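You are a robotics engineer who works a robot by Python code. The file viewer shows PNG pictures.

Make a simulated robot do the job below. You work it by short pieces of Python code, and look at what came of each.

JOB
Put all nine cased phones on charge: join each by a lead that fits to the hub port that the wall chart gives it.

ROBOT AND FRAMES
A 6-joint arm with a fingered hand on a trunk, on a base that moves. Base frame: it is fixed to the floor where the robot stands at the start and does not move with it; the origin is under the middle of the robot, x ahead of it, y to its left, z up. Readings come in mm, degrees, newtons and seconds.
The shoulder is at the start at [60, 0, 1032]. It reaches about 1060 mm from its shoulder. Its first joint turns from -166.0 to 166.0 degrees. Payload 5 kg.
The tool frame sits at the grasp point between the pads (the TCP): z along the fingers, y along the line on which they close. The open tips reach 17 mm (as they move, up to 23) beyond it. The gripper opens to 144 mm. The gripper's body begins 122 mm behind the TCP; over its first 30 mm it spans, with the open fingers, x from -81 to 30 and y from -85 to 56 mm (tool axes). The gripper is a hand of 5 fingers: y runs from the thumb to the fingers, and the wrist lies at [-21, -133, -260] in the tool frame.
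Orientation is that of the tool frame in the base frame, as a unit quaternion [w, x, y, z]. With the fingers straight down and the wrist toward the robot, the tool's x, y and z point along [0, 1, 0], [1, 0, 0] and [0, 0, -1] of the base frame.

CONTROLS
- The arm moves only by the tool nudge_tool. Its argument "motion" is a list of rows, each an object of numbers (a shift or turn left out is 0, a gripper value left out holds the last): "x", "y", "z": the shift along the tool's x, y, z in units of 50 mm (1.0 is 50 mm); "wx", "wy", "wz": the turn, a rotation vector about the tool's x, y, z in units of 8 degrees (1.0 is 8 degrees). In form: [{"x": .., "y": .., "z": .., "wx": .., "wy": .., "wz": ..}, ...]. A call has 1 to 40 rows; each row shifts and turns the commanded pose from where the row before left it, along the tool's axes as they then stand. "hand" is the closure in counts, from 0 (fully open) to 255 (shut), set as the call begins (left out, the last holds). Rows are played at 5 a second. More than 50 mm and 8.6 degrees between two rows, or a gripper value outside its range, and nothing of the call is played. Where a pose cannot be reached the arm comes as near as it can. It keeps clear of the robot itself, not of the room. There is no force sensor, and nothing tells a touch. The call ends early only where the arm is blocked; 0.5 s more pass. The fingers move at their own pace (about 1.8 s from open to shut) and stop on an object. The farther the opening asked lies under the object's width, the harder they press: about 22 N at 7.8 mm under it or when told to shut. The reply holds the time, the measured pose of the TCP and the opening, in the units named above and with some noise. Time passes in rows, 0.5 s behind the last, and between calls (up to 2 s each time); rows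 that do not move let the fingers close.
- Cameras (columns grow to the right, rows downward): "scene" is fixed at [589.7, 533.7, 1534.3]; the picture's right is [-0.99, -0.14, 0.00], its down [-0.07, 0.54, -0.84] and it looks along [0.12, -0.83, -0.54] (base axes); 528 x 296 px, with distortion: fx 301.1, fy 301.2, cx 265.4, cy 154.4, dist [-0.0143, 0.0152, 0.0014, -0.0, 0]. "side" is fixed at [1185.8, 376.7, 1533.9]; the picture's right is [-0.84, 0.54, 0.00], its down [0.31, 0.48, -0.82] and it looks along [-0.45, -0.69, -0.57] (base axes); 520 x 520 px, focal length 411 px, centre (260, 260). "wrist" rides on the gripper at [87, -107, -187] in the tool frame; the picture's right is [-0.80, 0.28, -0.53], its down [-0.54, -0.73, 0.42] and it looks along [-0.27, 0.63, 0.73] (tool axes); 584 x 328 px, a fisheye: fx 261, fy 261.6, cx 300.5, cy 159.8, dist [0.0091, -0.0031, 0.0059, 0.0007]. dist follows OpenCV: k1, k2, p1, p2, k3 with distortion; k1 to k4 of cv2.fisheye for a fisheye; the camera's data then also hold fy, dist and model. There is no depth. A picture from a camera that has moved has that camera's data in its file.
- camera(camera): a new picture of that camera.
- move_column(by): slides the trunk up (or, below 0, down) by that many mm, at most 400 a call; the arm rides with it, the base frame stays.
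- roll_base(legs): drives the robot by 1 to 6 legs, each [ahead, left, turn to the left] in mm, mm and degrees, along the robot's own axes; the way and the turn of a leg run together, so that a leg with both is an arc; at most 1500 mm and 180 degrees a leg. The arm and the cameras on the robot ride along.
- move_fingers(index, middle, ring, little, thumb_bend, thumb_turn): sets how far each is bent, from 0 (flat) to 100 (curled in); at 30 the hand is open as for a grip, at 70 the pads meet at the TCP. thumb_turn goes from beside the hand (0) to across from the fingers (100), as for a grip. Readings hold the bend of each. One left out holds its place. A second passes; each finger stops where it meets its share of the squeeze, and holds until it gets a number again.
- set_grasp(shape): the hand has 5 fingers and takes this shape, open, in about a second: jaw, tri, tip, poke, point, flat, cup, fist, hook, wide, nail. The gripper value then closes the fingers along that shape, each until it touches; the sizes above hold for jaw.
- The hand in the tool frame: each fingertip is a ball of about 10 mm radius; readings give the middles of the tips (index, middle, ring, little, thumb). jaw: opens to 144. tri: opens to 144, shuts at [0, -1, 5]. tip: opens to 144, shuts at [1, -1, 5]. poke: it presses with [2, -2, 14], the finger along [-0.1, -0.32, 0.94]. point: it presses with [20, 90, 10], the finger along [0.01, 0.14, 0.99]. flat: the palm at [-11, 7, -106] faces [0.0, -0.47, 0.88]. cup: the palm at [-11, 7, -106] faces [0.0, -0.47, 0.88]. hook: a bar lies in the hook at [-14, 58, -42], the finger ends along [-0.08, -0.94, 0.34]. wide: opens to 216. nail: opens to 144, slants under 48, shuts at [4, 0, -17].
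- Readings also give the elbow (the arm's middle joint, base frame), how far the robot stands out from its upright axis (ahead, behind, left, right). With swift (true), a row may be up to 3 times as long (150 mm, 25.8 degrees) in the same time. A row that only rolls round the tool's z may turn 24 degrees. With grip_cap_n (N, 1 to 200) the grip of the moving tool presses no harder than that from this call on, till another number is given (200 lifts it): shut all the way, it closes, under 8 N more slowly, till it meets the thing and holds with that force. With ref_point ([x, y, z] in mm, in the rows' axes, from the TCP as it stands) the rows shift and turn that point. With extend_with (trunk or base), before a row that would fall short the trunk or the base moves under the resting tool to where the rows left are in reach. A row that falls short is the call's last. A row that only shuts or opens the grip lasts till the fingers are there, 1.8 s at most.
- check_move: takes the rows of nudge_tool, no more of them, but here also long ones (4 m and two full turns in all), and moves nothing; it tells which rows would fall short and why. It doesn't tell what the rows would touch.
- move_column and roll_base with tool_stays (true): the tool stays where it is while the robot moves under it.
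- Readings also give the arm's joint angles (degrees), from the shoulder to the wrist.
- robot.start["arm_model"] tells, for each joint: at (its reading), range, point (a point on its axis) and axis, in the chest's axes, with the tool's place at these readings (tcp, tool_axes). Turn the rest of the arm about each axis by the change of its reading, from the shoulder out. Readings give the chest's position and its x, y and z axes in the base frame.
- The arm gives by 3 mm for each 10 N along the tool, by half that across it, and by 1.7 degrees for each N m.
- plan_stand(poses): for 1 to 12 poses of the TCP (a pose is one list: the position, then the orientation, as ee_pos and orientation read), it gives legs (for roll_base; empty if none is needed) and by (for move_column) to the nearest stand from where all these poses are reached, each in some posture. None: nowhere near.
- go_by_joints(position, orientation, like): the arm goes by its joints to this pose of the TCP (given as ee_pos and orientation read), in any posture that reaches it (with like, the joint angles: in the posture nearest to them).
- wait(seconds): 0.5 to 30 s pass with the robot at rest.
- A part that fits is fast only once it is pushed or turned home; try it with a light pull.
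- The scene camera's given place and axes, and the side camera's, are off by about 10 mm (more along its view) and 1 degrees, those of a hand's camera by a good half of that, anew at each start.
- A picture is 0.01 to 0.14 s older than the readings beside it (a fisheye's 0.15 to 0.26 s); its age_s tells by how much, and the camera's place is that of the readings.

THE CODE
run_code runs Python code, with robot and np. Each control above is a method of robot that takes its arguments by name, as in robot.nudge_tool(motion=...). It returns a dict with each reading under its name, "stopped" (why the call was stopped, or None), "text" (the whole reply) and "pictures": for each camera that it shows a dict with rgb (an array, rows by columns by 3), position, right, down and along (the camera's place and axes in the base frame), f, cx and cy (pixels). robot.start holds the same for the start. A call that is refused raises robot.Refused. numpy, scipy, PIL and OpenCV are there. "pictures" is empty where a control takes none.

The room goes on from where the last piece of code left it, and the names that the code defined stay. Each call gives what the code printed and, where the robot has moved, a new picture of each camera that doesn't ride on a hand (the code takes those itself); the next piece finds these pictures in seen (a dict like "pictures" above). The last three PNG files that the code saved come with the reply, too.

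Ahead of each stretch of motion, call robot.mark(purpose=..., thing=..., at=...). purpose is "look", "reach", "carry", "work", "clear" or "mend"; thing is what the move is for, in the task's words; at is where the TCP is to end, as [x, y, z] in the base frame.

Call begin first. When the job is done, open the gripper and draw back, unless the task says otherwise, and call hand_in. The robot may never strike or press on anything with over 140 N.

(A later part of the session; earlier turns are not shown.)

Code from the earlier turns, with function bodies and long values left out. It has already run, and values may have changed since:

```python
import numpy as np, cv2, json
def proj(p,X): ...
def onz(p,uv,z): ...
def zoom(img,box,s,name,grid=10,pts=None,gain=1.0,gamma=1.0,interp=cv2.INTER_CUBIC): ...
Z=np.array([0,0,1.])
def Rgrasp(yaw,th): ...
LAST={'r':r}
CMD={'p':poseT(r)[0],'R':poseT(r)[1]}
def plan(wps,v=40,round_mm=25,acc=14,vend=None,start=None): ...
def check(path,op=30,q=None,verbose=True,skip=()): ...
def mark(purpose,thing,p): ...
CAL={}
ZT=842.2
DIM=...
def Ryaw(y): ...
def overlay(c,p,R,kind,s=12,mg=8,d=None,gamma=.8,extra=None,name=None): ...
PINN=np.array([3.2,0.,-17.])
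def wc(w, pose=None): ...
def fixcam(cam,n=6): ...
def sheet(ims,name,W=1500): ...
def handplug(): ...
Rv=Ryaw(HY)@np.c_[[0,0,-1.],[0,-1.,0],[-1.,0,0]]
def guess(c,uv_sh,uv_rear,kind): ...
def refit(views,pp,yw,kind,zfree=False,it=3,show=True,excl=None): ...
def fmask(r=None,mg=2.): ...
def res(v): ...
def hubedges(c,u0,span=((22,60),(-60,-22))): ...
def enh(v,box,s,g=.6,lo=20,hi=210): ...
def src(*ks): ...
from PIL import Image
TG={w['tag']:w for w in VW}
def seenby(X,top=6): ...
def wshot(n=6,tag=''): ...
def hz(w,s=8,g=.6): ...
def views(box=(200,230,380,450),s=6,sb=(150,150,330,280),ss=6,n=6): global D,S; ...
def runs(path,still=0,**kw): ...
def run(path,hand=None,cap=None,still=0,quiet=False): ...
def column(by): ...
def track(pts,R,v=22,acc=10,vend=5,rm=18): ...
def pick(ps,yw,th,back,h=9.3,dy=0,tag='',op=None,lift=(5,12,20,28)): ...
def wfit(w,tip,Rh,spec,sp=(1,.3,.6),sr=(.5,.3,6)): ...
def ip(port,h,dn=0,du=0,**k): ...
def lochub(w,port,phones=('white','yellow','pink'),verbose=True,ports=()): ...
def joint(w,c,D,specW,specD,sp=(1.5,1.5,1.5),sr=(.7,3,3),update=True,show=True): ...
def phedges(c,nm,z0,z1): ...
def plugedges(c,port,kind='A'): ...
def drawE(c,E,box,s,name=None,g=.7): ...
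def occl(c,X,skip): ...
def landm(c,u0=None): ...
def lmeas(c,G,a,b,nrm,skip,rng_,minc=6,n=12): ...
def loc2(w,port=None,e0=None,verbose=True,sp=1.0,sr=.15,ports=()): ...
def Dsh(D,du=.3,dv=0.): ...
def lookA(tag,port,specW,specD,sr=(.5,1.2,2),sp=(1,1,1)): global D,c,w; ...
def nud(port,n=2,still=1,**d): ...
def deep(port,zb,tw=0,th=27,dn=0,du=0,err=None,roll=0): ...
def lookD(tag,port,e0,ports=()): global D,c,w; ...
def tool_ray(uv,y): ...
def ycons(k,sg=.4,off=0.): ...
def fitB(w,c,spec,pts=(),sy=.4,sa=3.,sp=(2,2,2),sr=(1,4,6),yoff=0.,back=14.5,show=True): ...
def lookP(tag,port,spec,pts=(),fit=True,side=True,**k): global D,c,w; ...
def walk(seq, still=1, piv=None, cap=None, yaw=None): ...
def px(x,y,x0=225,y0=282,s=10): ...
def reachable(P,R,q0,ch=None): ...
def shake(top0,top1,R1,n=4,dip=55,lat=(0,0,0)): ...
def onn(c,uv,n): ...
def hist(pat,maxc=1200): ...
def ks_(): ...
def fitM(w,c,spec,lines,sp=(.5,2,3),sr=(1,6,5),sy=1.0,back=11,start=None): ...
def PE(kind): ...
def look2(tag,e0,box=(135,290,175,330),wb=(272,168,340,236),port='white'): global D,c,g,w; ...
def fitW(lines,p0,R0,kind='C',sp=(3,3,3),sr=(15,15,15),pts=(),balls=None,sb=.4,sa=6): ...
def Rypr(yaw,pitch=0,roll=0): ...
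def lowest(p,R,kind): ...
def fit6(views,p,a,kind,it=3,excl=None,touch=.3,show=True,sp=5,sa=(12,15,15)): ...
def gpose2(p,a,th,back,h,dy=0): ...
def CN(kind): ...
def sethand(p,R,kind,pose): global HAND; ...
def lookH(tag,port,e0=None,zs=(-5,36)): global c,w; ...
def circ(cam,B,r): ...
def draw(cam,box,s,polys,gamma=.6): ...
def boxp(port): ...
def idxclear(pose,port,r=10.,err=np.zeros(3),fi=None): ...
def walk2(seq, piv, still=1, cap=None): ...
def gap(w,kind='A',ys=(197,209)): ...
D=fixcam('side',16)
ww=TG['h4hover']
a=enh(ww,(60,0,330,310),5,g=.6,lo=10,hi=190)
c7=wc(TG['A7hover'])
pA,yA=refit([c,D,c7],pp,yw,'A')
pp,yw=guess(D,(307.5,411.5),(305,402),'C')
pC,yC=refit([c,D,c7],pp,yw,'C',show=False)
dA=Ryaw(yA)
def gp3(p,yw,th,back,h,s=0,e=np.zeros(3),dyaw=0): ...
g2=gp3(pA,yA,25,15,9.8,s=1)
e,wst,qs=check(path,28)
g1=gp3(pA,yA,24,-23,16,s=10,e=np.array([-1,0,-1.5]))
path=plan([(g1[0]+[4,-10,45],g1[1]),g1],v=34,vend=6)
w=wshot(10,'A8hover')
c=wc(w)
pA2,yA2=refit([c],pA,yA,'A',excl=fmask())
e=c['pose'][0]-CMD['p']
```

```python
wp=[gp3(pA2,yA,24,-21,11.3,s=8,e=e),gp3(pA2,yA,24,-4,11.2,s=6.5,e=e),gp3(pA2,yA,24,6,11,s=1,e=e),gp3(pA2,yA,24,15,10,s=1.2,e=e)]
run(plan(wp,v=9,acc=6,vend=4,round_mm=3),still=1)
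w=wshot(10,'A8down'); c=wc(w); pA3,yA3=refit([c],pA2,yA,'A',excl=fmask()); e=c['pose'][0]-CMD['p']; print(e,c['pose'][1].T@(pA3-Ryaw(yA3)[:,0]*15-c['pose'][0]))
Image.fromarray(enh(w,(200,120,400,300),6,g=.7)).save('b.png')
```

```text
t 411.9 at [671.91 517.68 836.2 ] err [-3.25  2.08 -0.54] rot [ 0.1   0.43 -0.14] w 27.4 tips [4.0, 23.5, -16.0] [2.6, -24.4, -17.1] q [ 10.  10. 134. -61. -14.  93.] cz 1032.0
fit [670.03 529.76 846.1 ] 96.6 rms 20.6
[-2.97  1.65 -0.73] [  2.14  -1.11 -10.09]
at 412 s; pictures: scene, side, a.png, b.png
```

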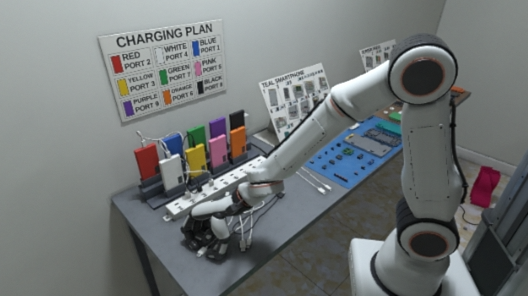

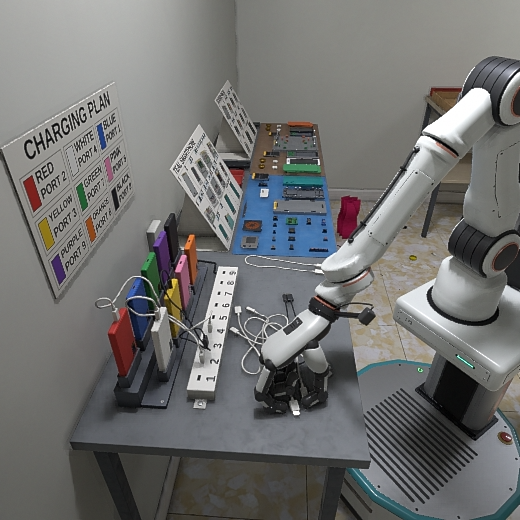

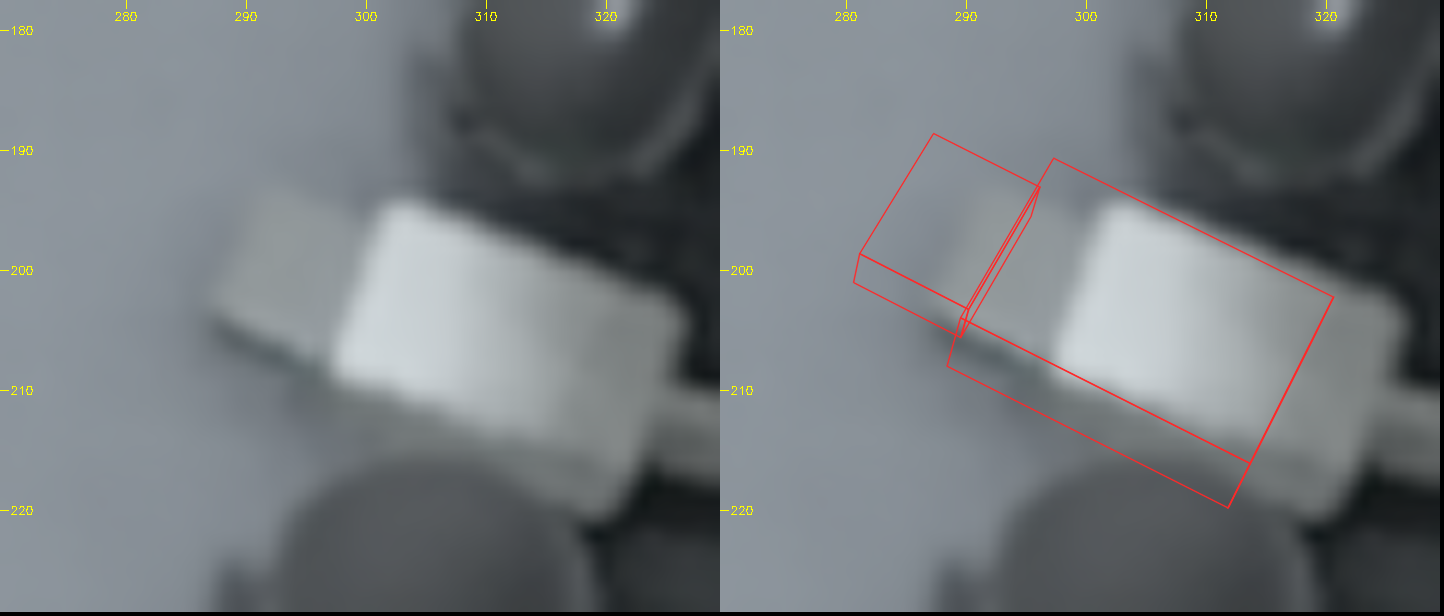

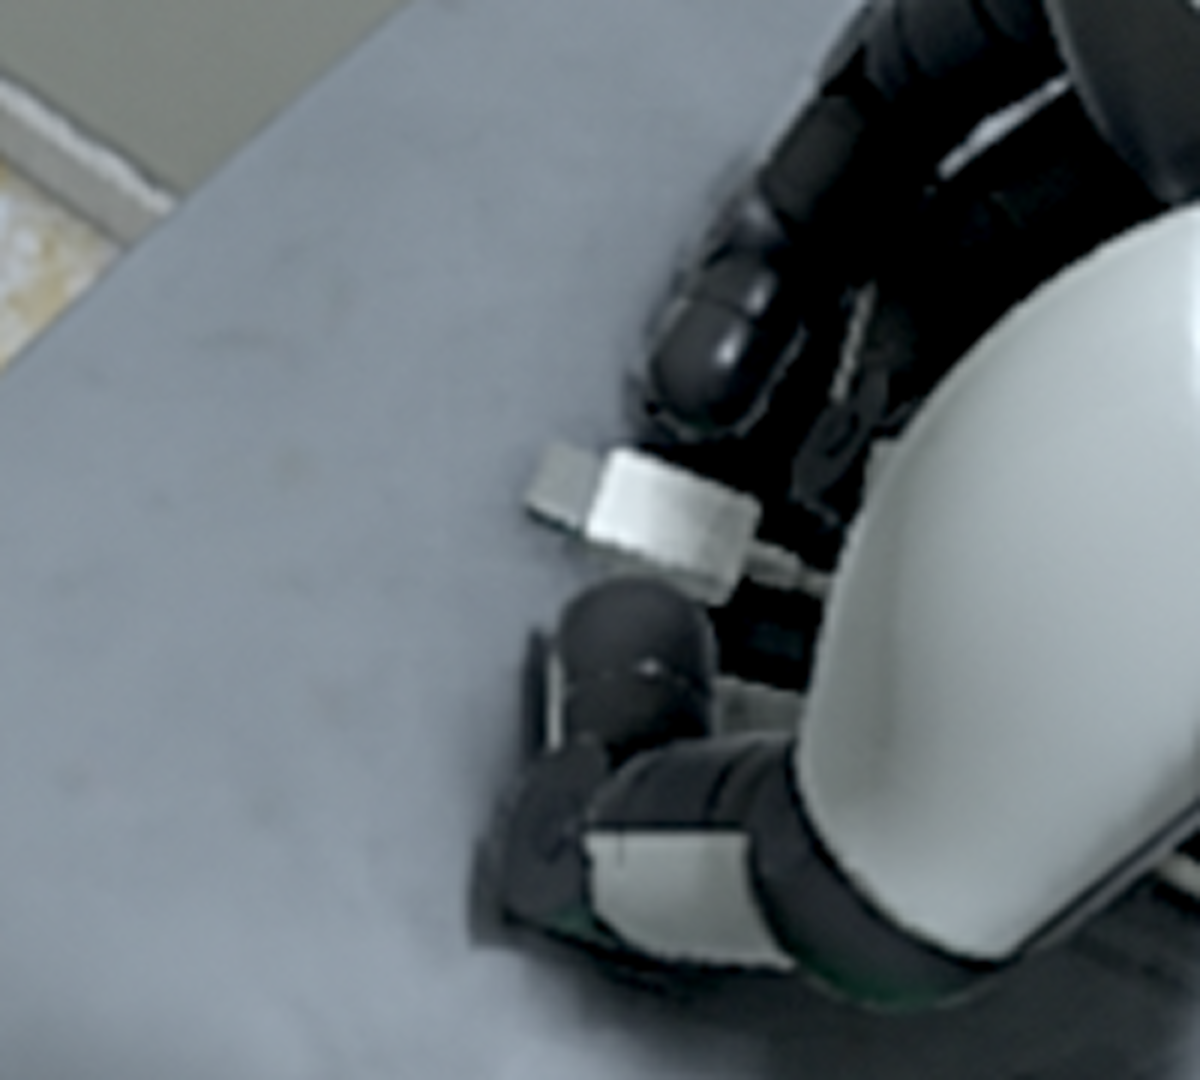

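```python
def flatfit(c,kind,ff,fn,rf,h=None):
    z=ZT+DIM[kind]['H']-.3 if h is None else ZT+h; a,b,r=[np.ravel(onz(c,q,z)) for q in(ff,fn,rf)]; d=a-r; d/=np.linalg.norm(d); d2=np.cross(b-a,Z); d2/=np.linalg.norm(d2); d2*=np.sign(d2@d); dd=d*.7+d2*.3
    p=(a+b)/2; p[2]=ZT+DIM[kind]['H']/2; print('flat',p.round(1),'W',np.linalg.norm(a-b).round(1),'L',np.linalg.norm(a-r).round(1)); return p,np.degrees(np.arctan2(dd[1],dd[0]))
pA3,yA3=flatfit(c,'A',(301.8,193.6),(296.7,208.7),(327,202.3)); print(yA3,c['pose'][1].T@(pA3-Ryaw(yA3)[:,0]*15-c['pose'][0]))
g=gp3(pA3,yA,24,14.5,9.8,s=1.2,e=e); print(g[0]-CMD['p'])
run(plan([g],v=5,acc=4,vend=3),quiet=True); run([],hand=255,cap=5,still=4); w=wshot(10,'A8shut'); Image.fromarray(hz(w,14)).save('a.png')
```

```text
flat [670.1 523.6 846.1] W 16.1 L 23.9
105.34806615009504 [ -3.42  -0.38 -12.59]
[ 1.9  -3.41 -0.85]
t 414.3 at [675.62 513.97 833.7 ] err [-1.43  1.78 -2.2 ] rot [0.12 0.4  0.02] w 13.4 tips [4.1, 14.1, -16.9] [3.3, -18.7, -18.3] q [ 10.  10. 134. -62. -15.  93.] cz 1032.0
at 414 s; pictures: scene, side, a.png
```

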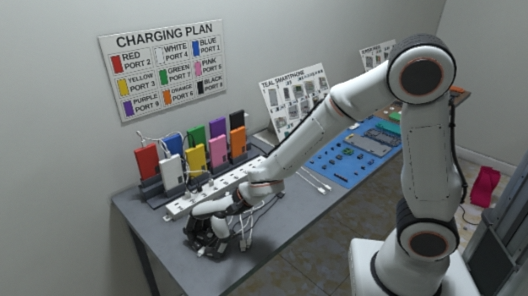

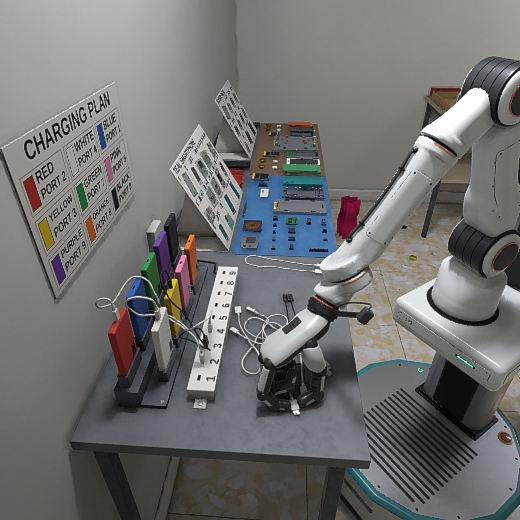

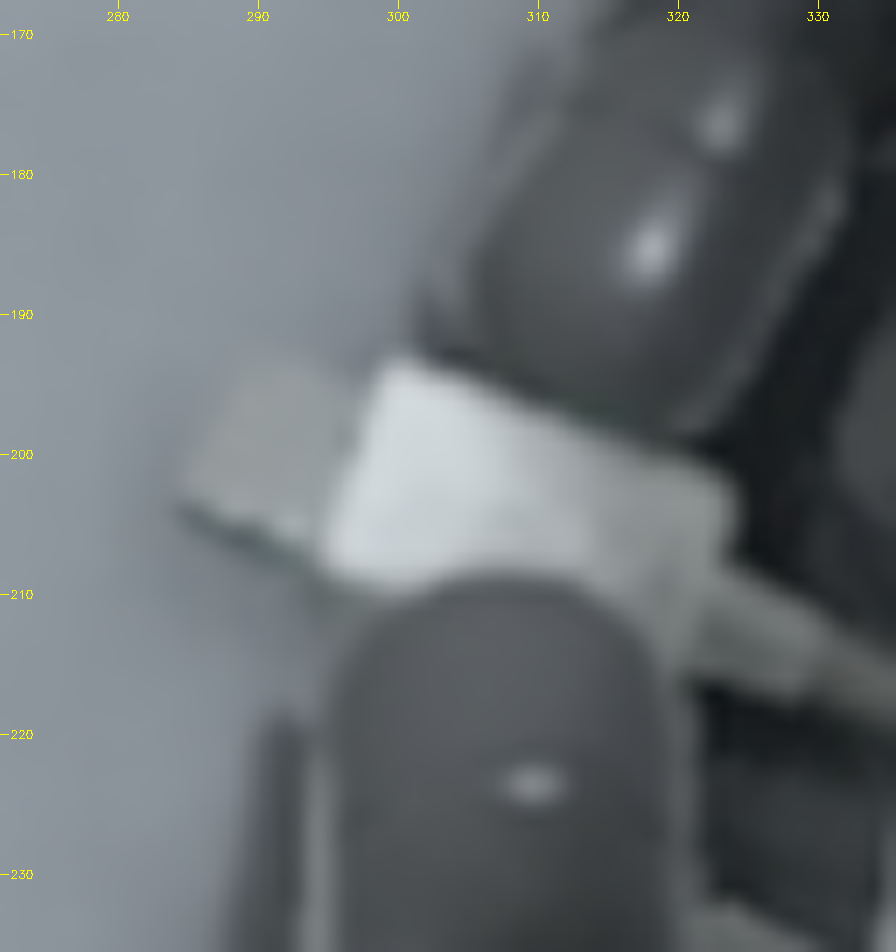

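```python
c=wc(w); pS,yS=flatfit(c,'A',(299.3,192.6),(294.2,207.8),(324.5,201.3)); sethand(pS,Ryaw(yS),'A',c['pose']); print(yS)
p0,R0=CMD['p'].copy(),CMD['R'].copy()
lift=[(p0+[0,0,z],R0) for z in(5,13,23)]
v1=(p0+[3,-10,70],Rgrasp(112,20)); v2=(np.array([690,430,1040.]),Rgrasp(145,0)); v3=(np.array([690,370,1170.]),Rgrasp(168,-22))
path=lift+plan([v1,v2,v3],v=38,vend=10,start=lift[-1],round_mm=30); check(path,12)
mark('carry','white lead 8 out of the pile',v3[0]); run(path,cap=13,still=1)
views(box=(180,200,380,450),s=5,sb=(150,100,330,280),ss=6); w=wshot(6,'A8ex1'); Image.fromarray(hz(w,10)).save('c.png')
```

```text
flat [671.9 522.  846.1] W 16.2 L 23.8
tip [21.   -0.83 -2.69] rot [-0.3  4.2  0. ] pinch [  0.   -0.8 -12.1]
105.54349002433382
rows 17 ikerr 0.0 qend [  26.  -17.  107. -130.  -69.  116.] qmin [  11.  -17.  107. -135.  -69.   95.] qmax [ 26.  10. 133. -64. -14. 147.] dq [ 2.  3.  3. 22.  6. 19.]
  clear {'table': (3.3, 0, 0)}
t 418.4 at [ 691.41  369.52 1167.4 ] err [ 1.41 -0.48 -2.6 ] rot [0.27 0.59 0.17] w 9.5 tips [4.0, 13.6, -16.7] [3.8, -18.1, -17.7] q [  26.  -16.  106. -130.  -70.  116.] cz 1032.0
at 419 s; pictures: scene, side, a.png, b.png, c.png
```

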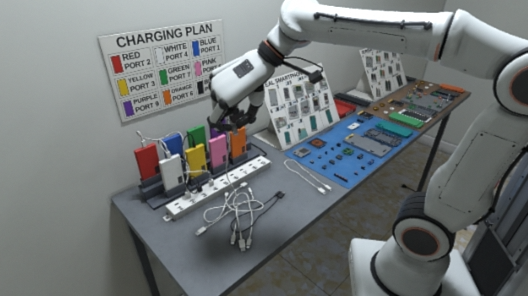

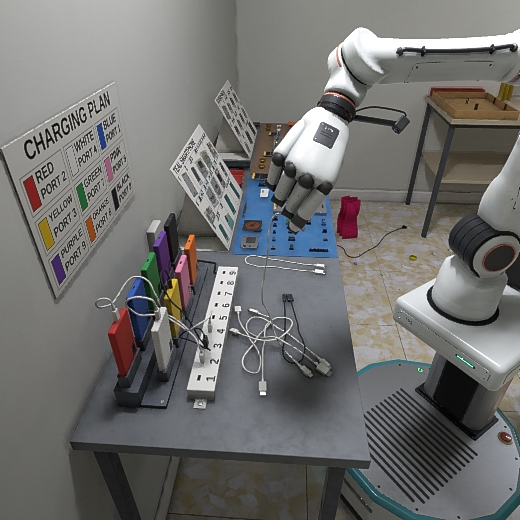

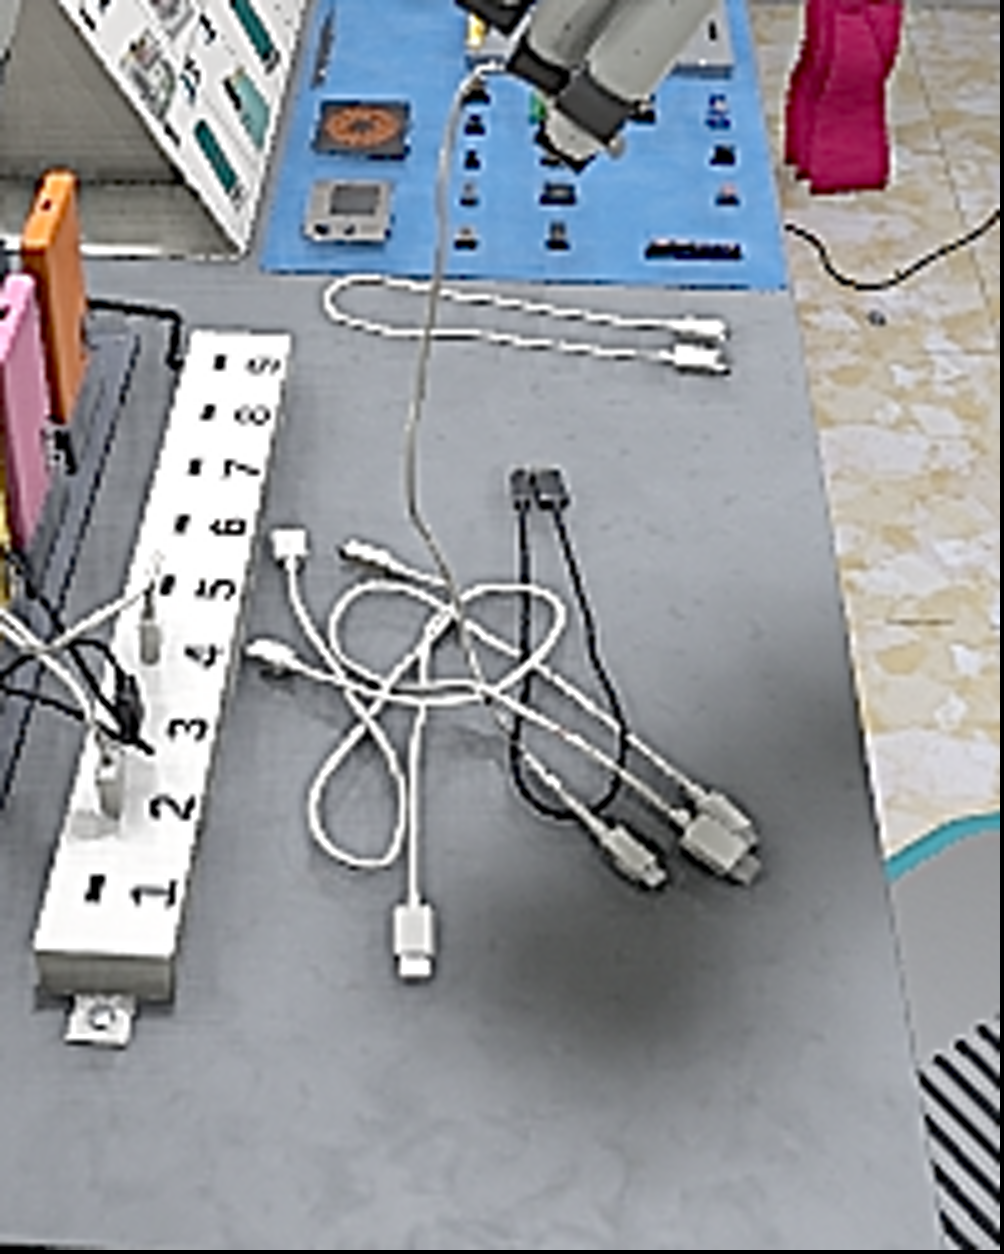

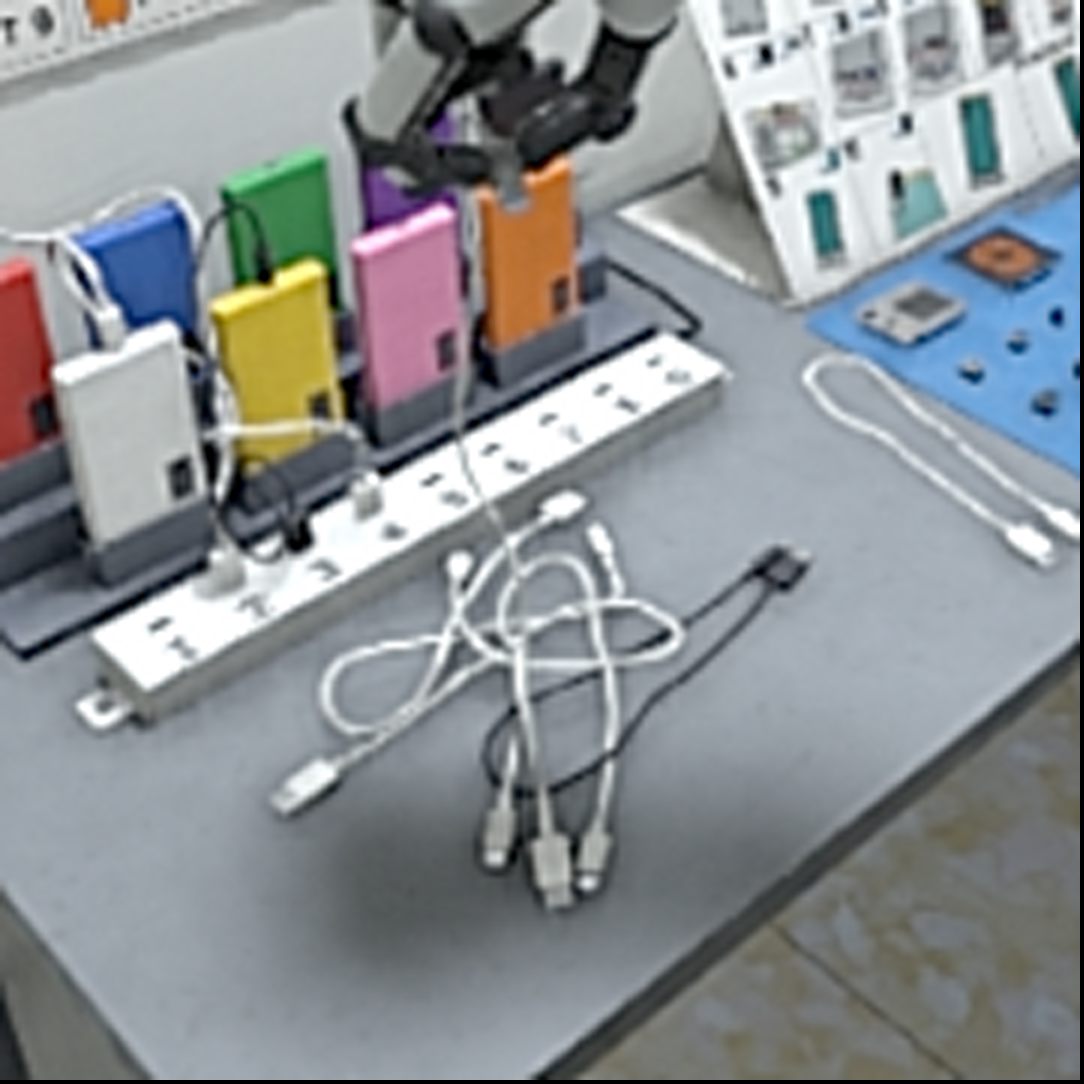

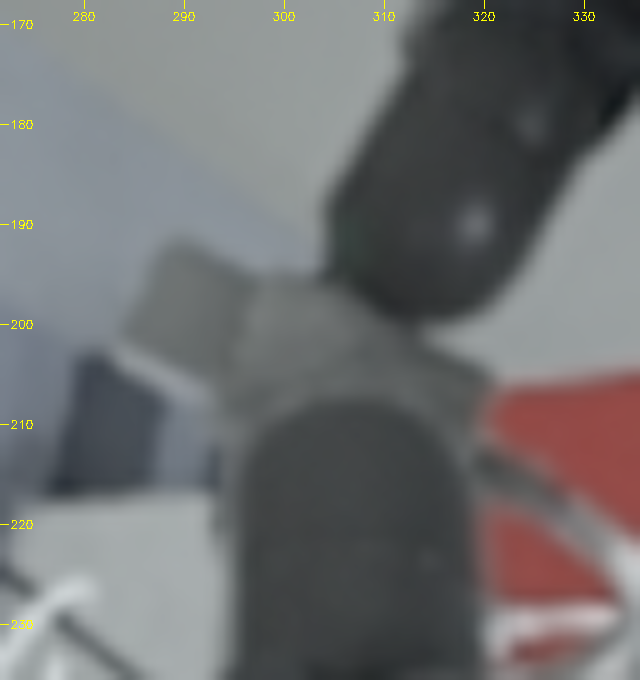

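```python
views(box=(100,130,420,480),s=4,sb=(120,60,400,290),ss=5)
w=wshot(12,'k0'); sheet([zoom(w['avg'],(0,0,584,328),2,None,gamma=.7,grid=0),hz(w)],'c.png',1900)
```

```text
at 419 s; pictures: a.png, b.png, c.png
```

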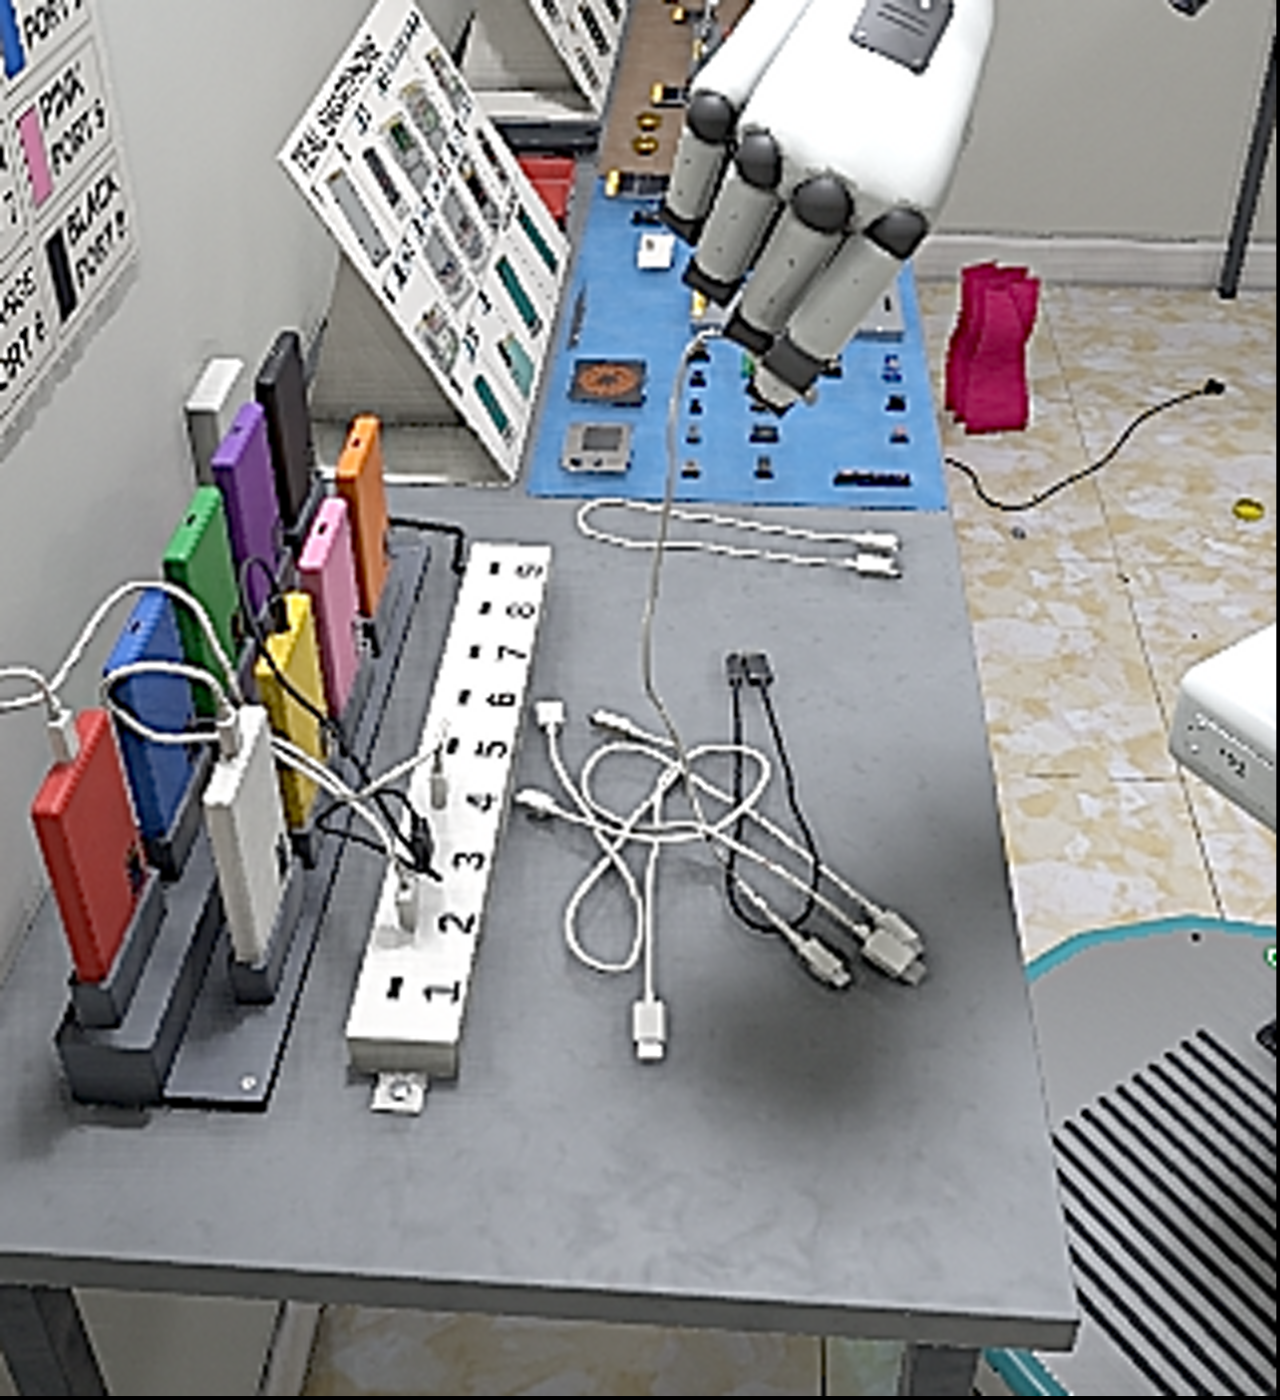

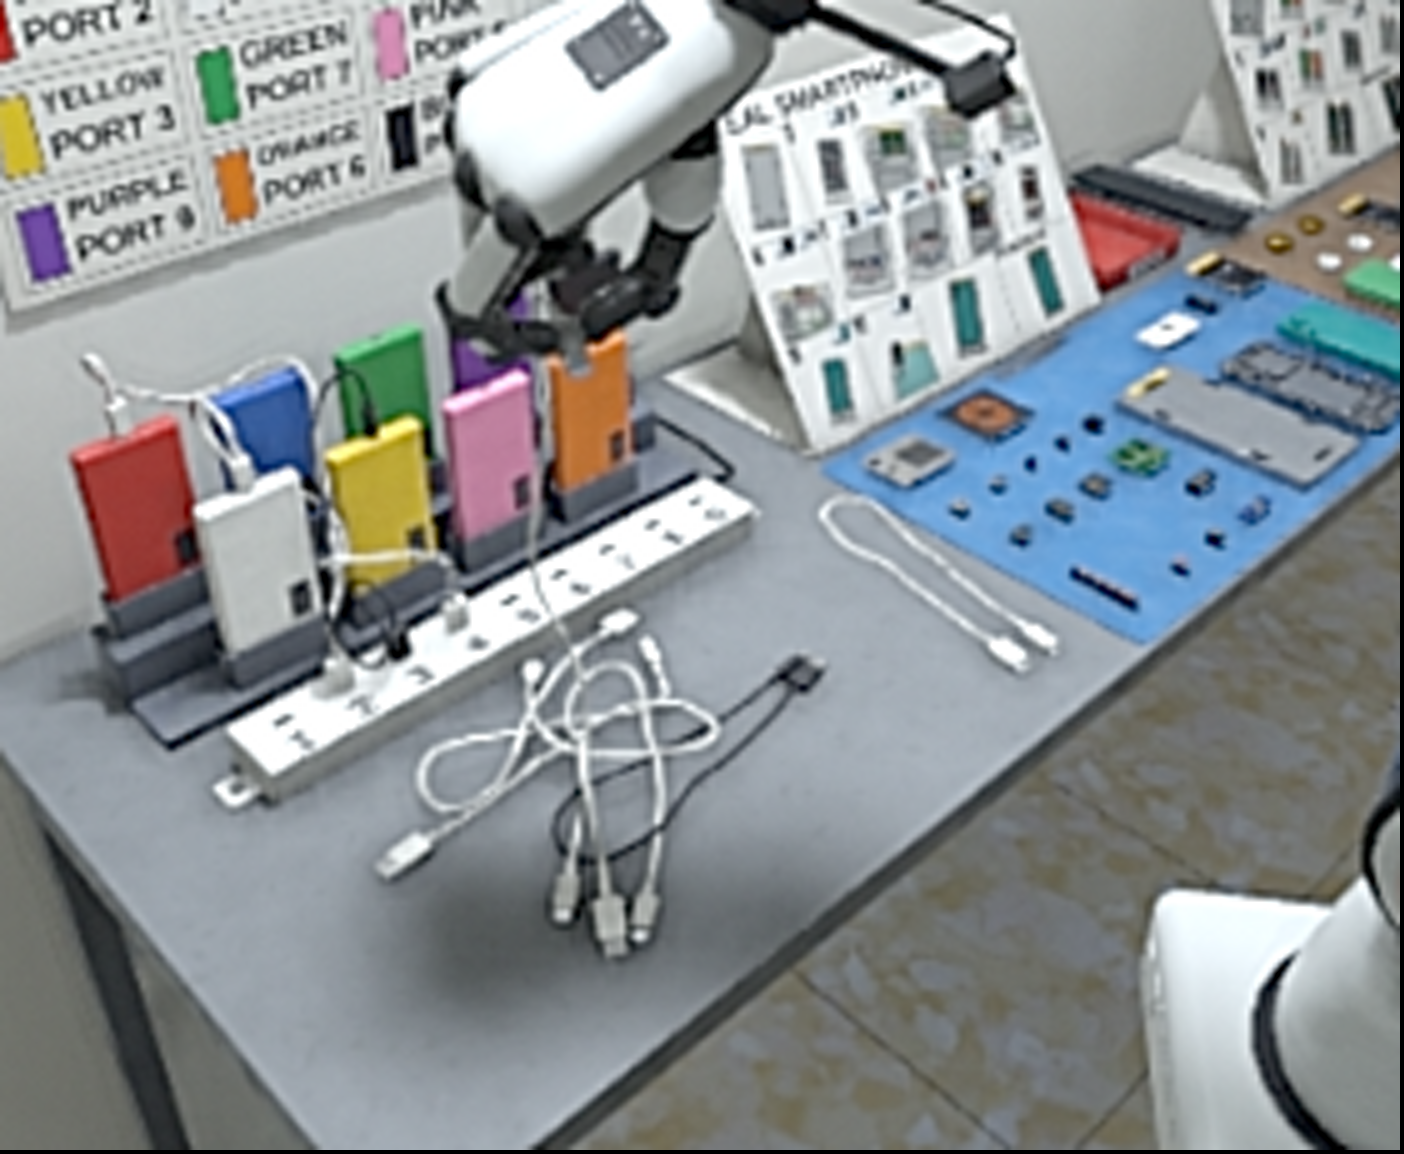

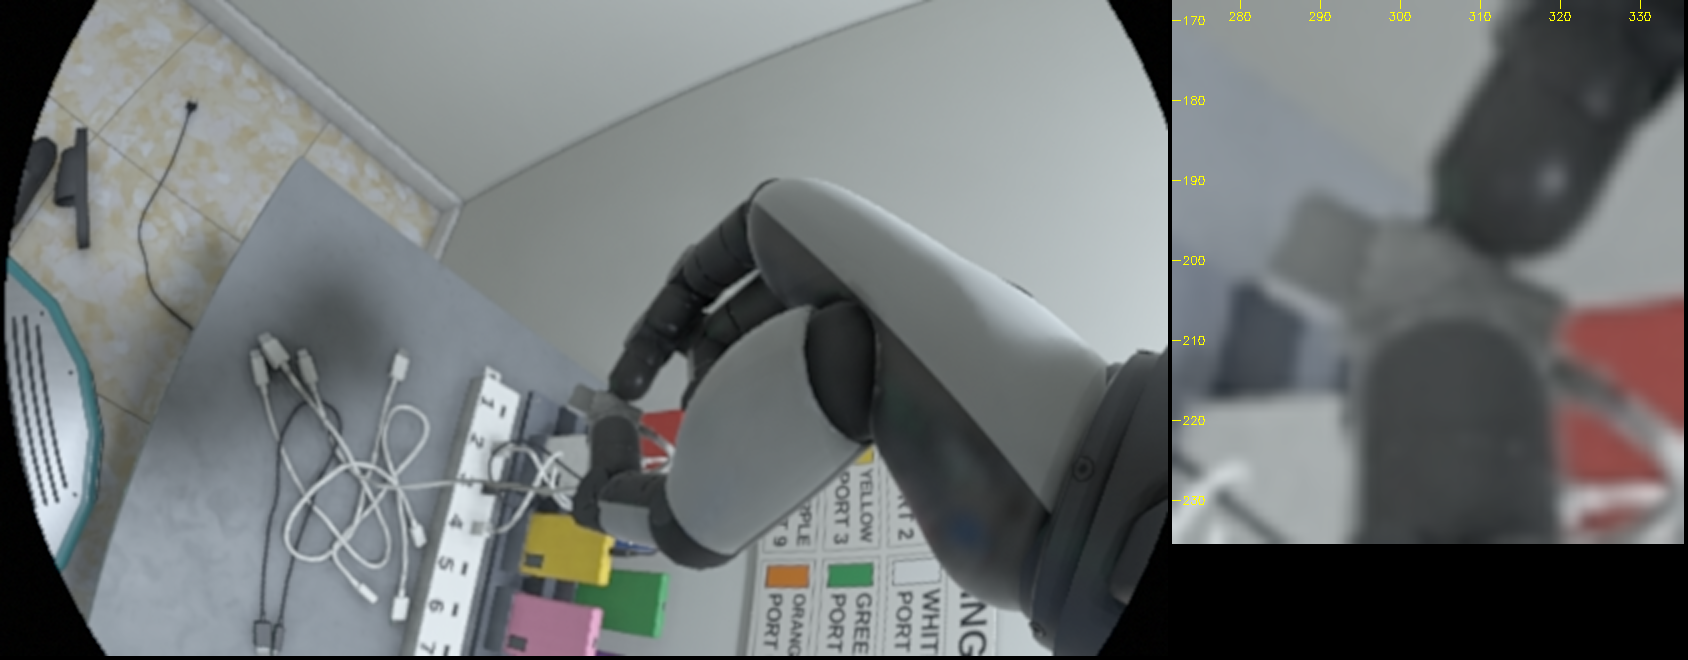

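```python
R=Rgrasp(168,-25)
p=np.array([690,345,1325.])
path=plan([(p,R)],v=25,acc=10)
check(path,8)
mark('carry','lead for the pink phone',p)
r=run(path,still=2)
views(box=(100,60,420,480),s=3,sb=(120,30,400,290),ss=5)
w=wshot(12,'k1'); sheet([zoom(w['avg'],(0,0,584,328),2,None,gamma=.7,grid=0),hz(w)],'c.png',1900)
```

```text
rows 8 ikerr 0.0 qend [  29.  -12.   81. -125.  -92.  131.] qmin [  26.  -17.   81. -130.  -92.  117.] qmax [  29.  -12.  106. -125.  -71.  131.] dq [1. 1. 4. 1. 4. 2.]
  clear {}
t 420.7 at [ 693.46  344.42 1322.2 ] err [ 3.46 -0.58 -2.8 ] rot [-0.17  0.77  0.19] w 8.4 tips [4.0, 13.6, -16.7] [3.9, -18.9, -17.3] q [  30.  -12.   80. -124.  -93.  131.] cz 1032.0
at 425 s; pictures: scene, side, a.png, b.png, c.png
```

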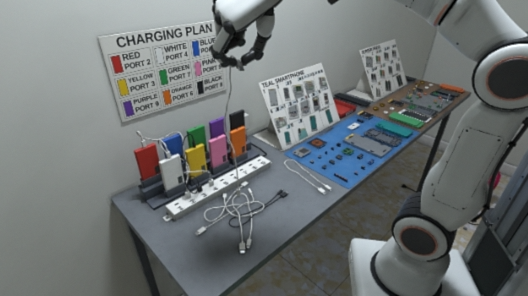

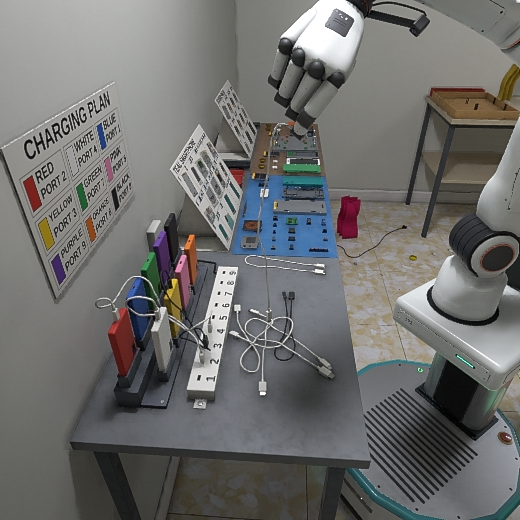

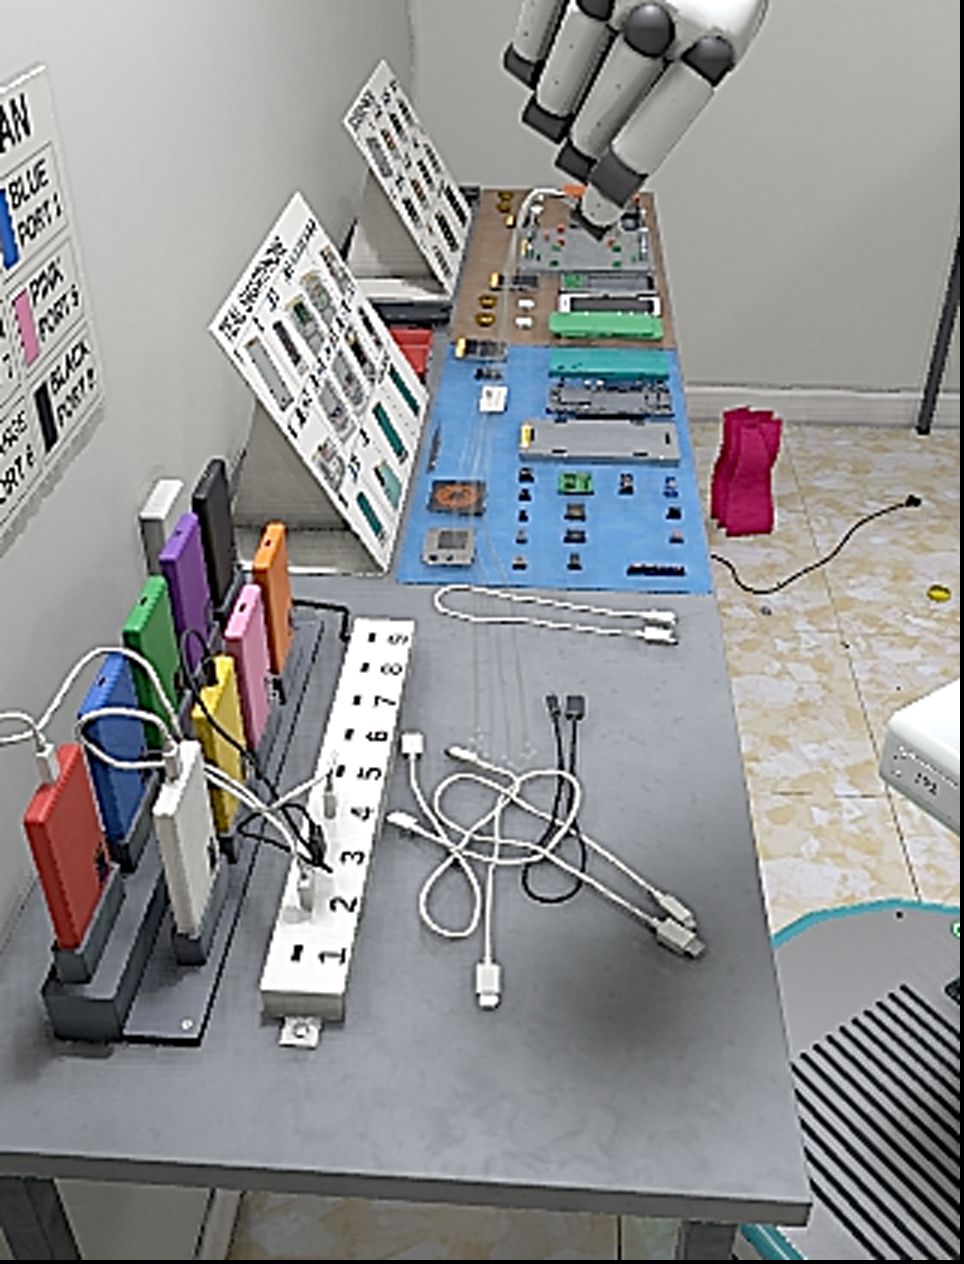

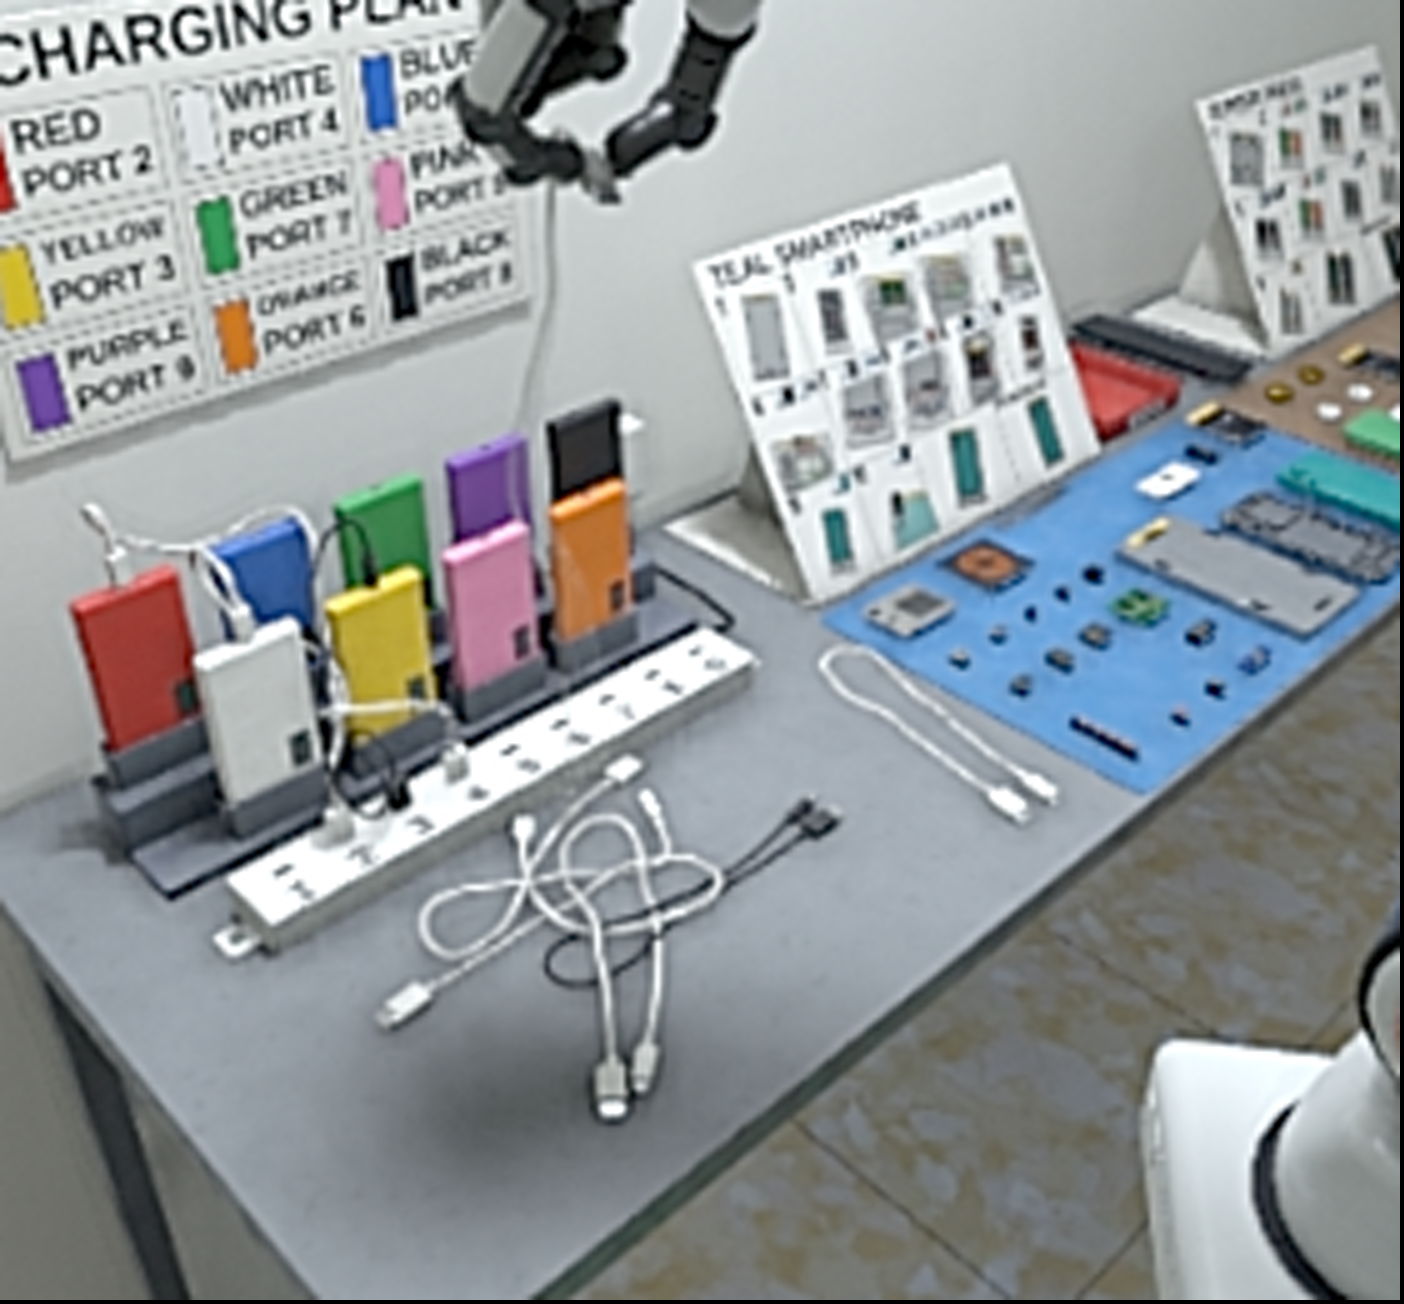

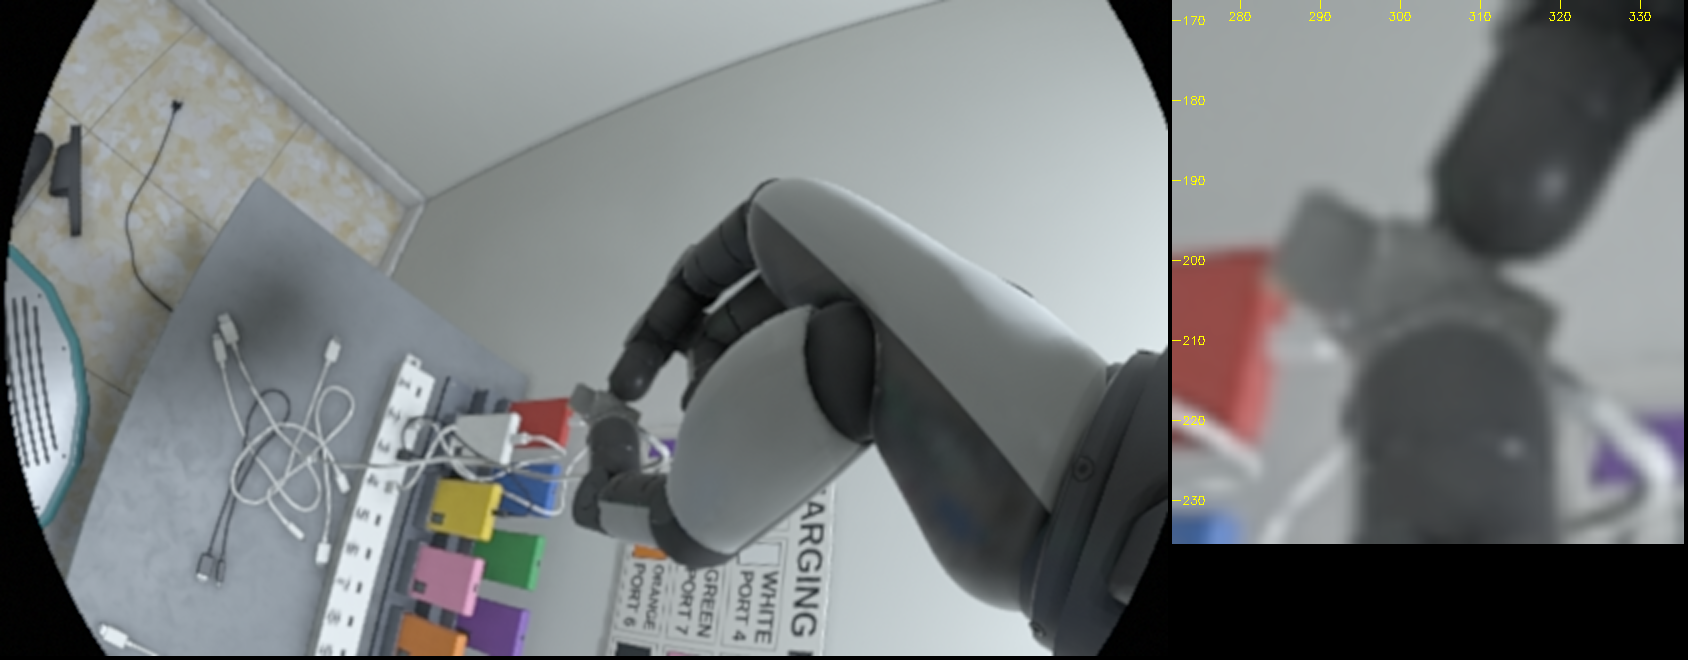

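```python
D=fixcam('side',12); S=fixcam('scene',12); w=wshot(16,'k2'); c=wc(w)
P_,Rr=c['pose']; ph,Rh=handplug()
ims=[overlay(c,P_+Rr@ph,Rr@Rh,'A',s=14,mg=8,gamma=.7),overlay(S,P_+Rr@ph,Rr@Rh,'A',s=16,mg=12,gamma=.7),overlay(D,P_+Rr@ph,Rr@Rh,'A',s=16,mg=12,gamma=.7)]
sheet(ims,'a.png',1800)
print(proj(S,P_+Rr@ph),proj(D,P_+Rr@ph),LAST['r']['fingertips'])
zoom(np.clip((w['avg']-40)*1.8,0,255),(278,184,336,226),24,'b.png',grid=5)
```

```text
[[238.85  67.58]] [[304.09 136.81]] [[4.0, 13.6, -16.7], [-11.6, -2.9, -83.1], [-34.6, -5.4, -93.8], [-51.9, -6.1, -100.2], [3.9, -18.9, -17.3]]
at 425 s; pictures: a.png, b.png
```

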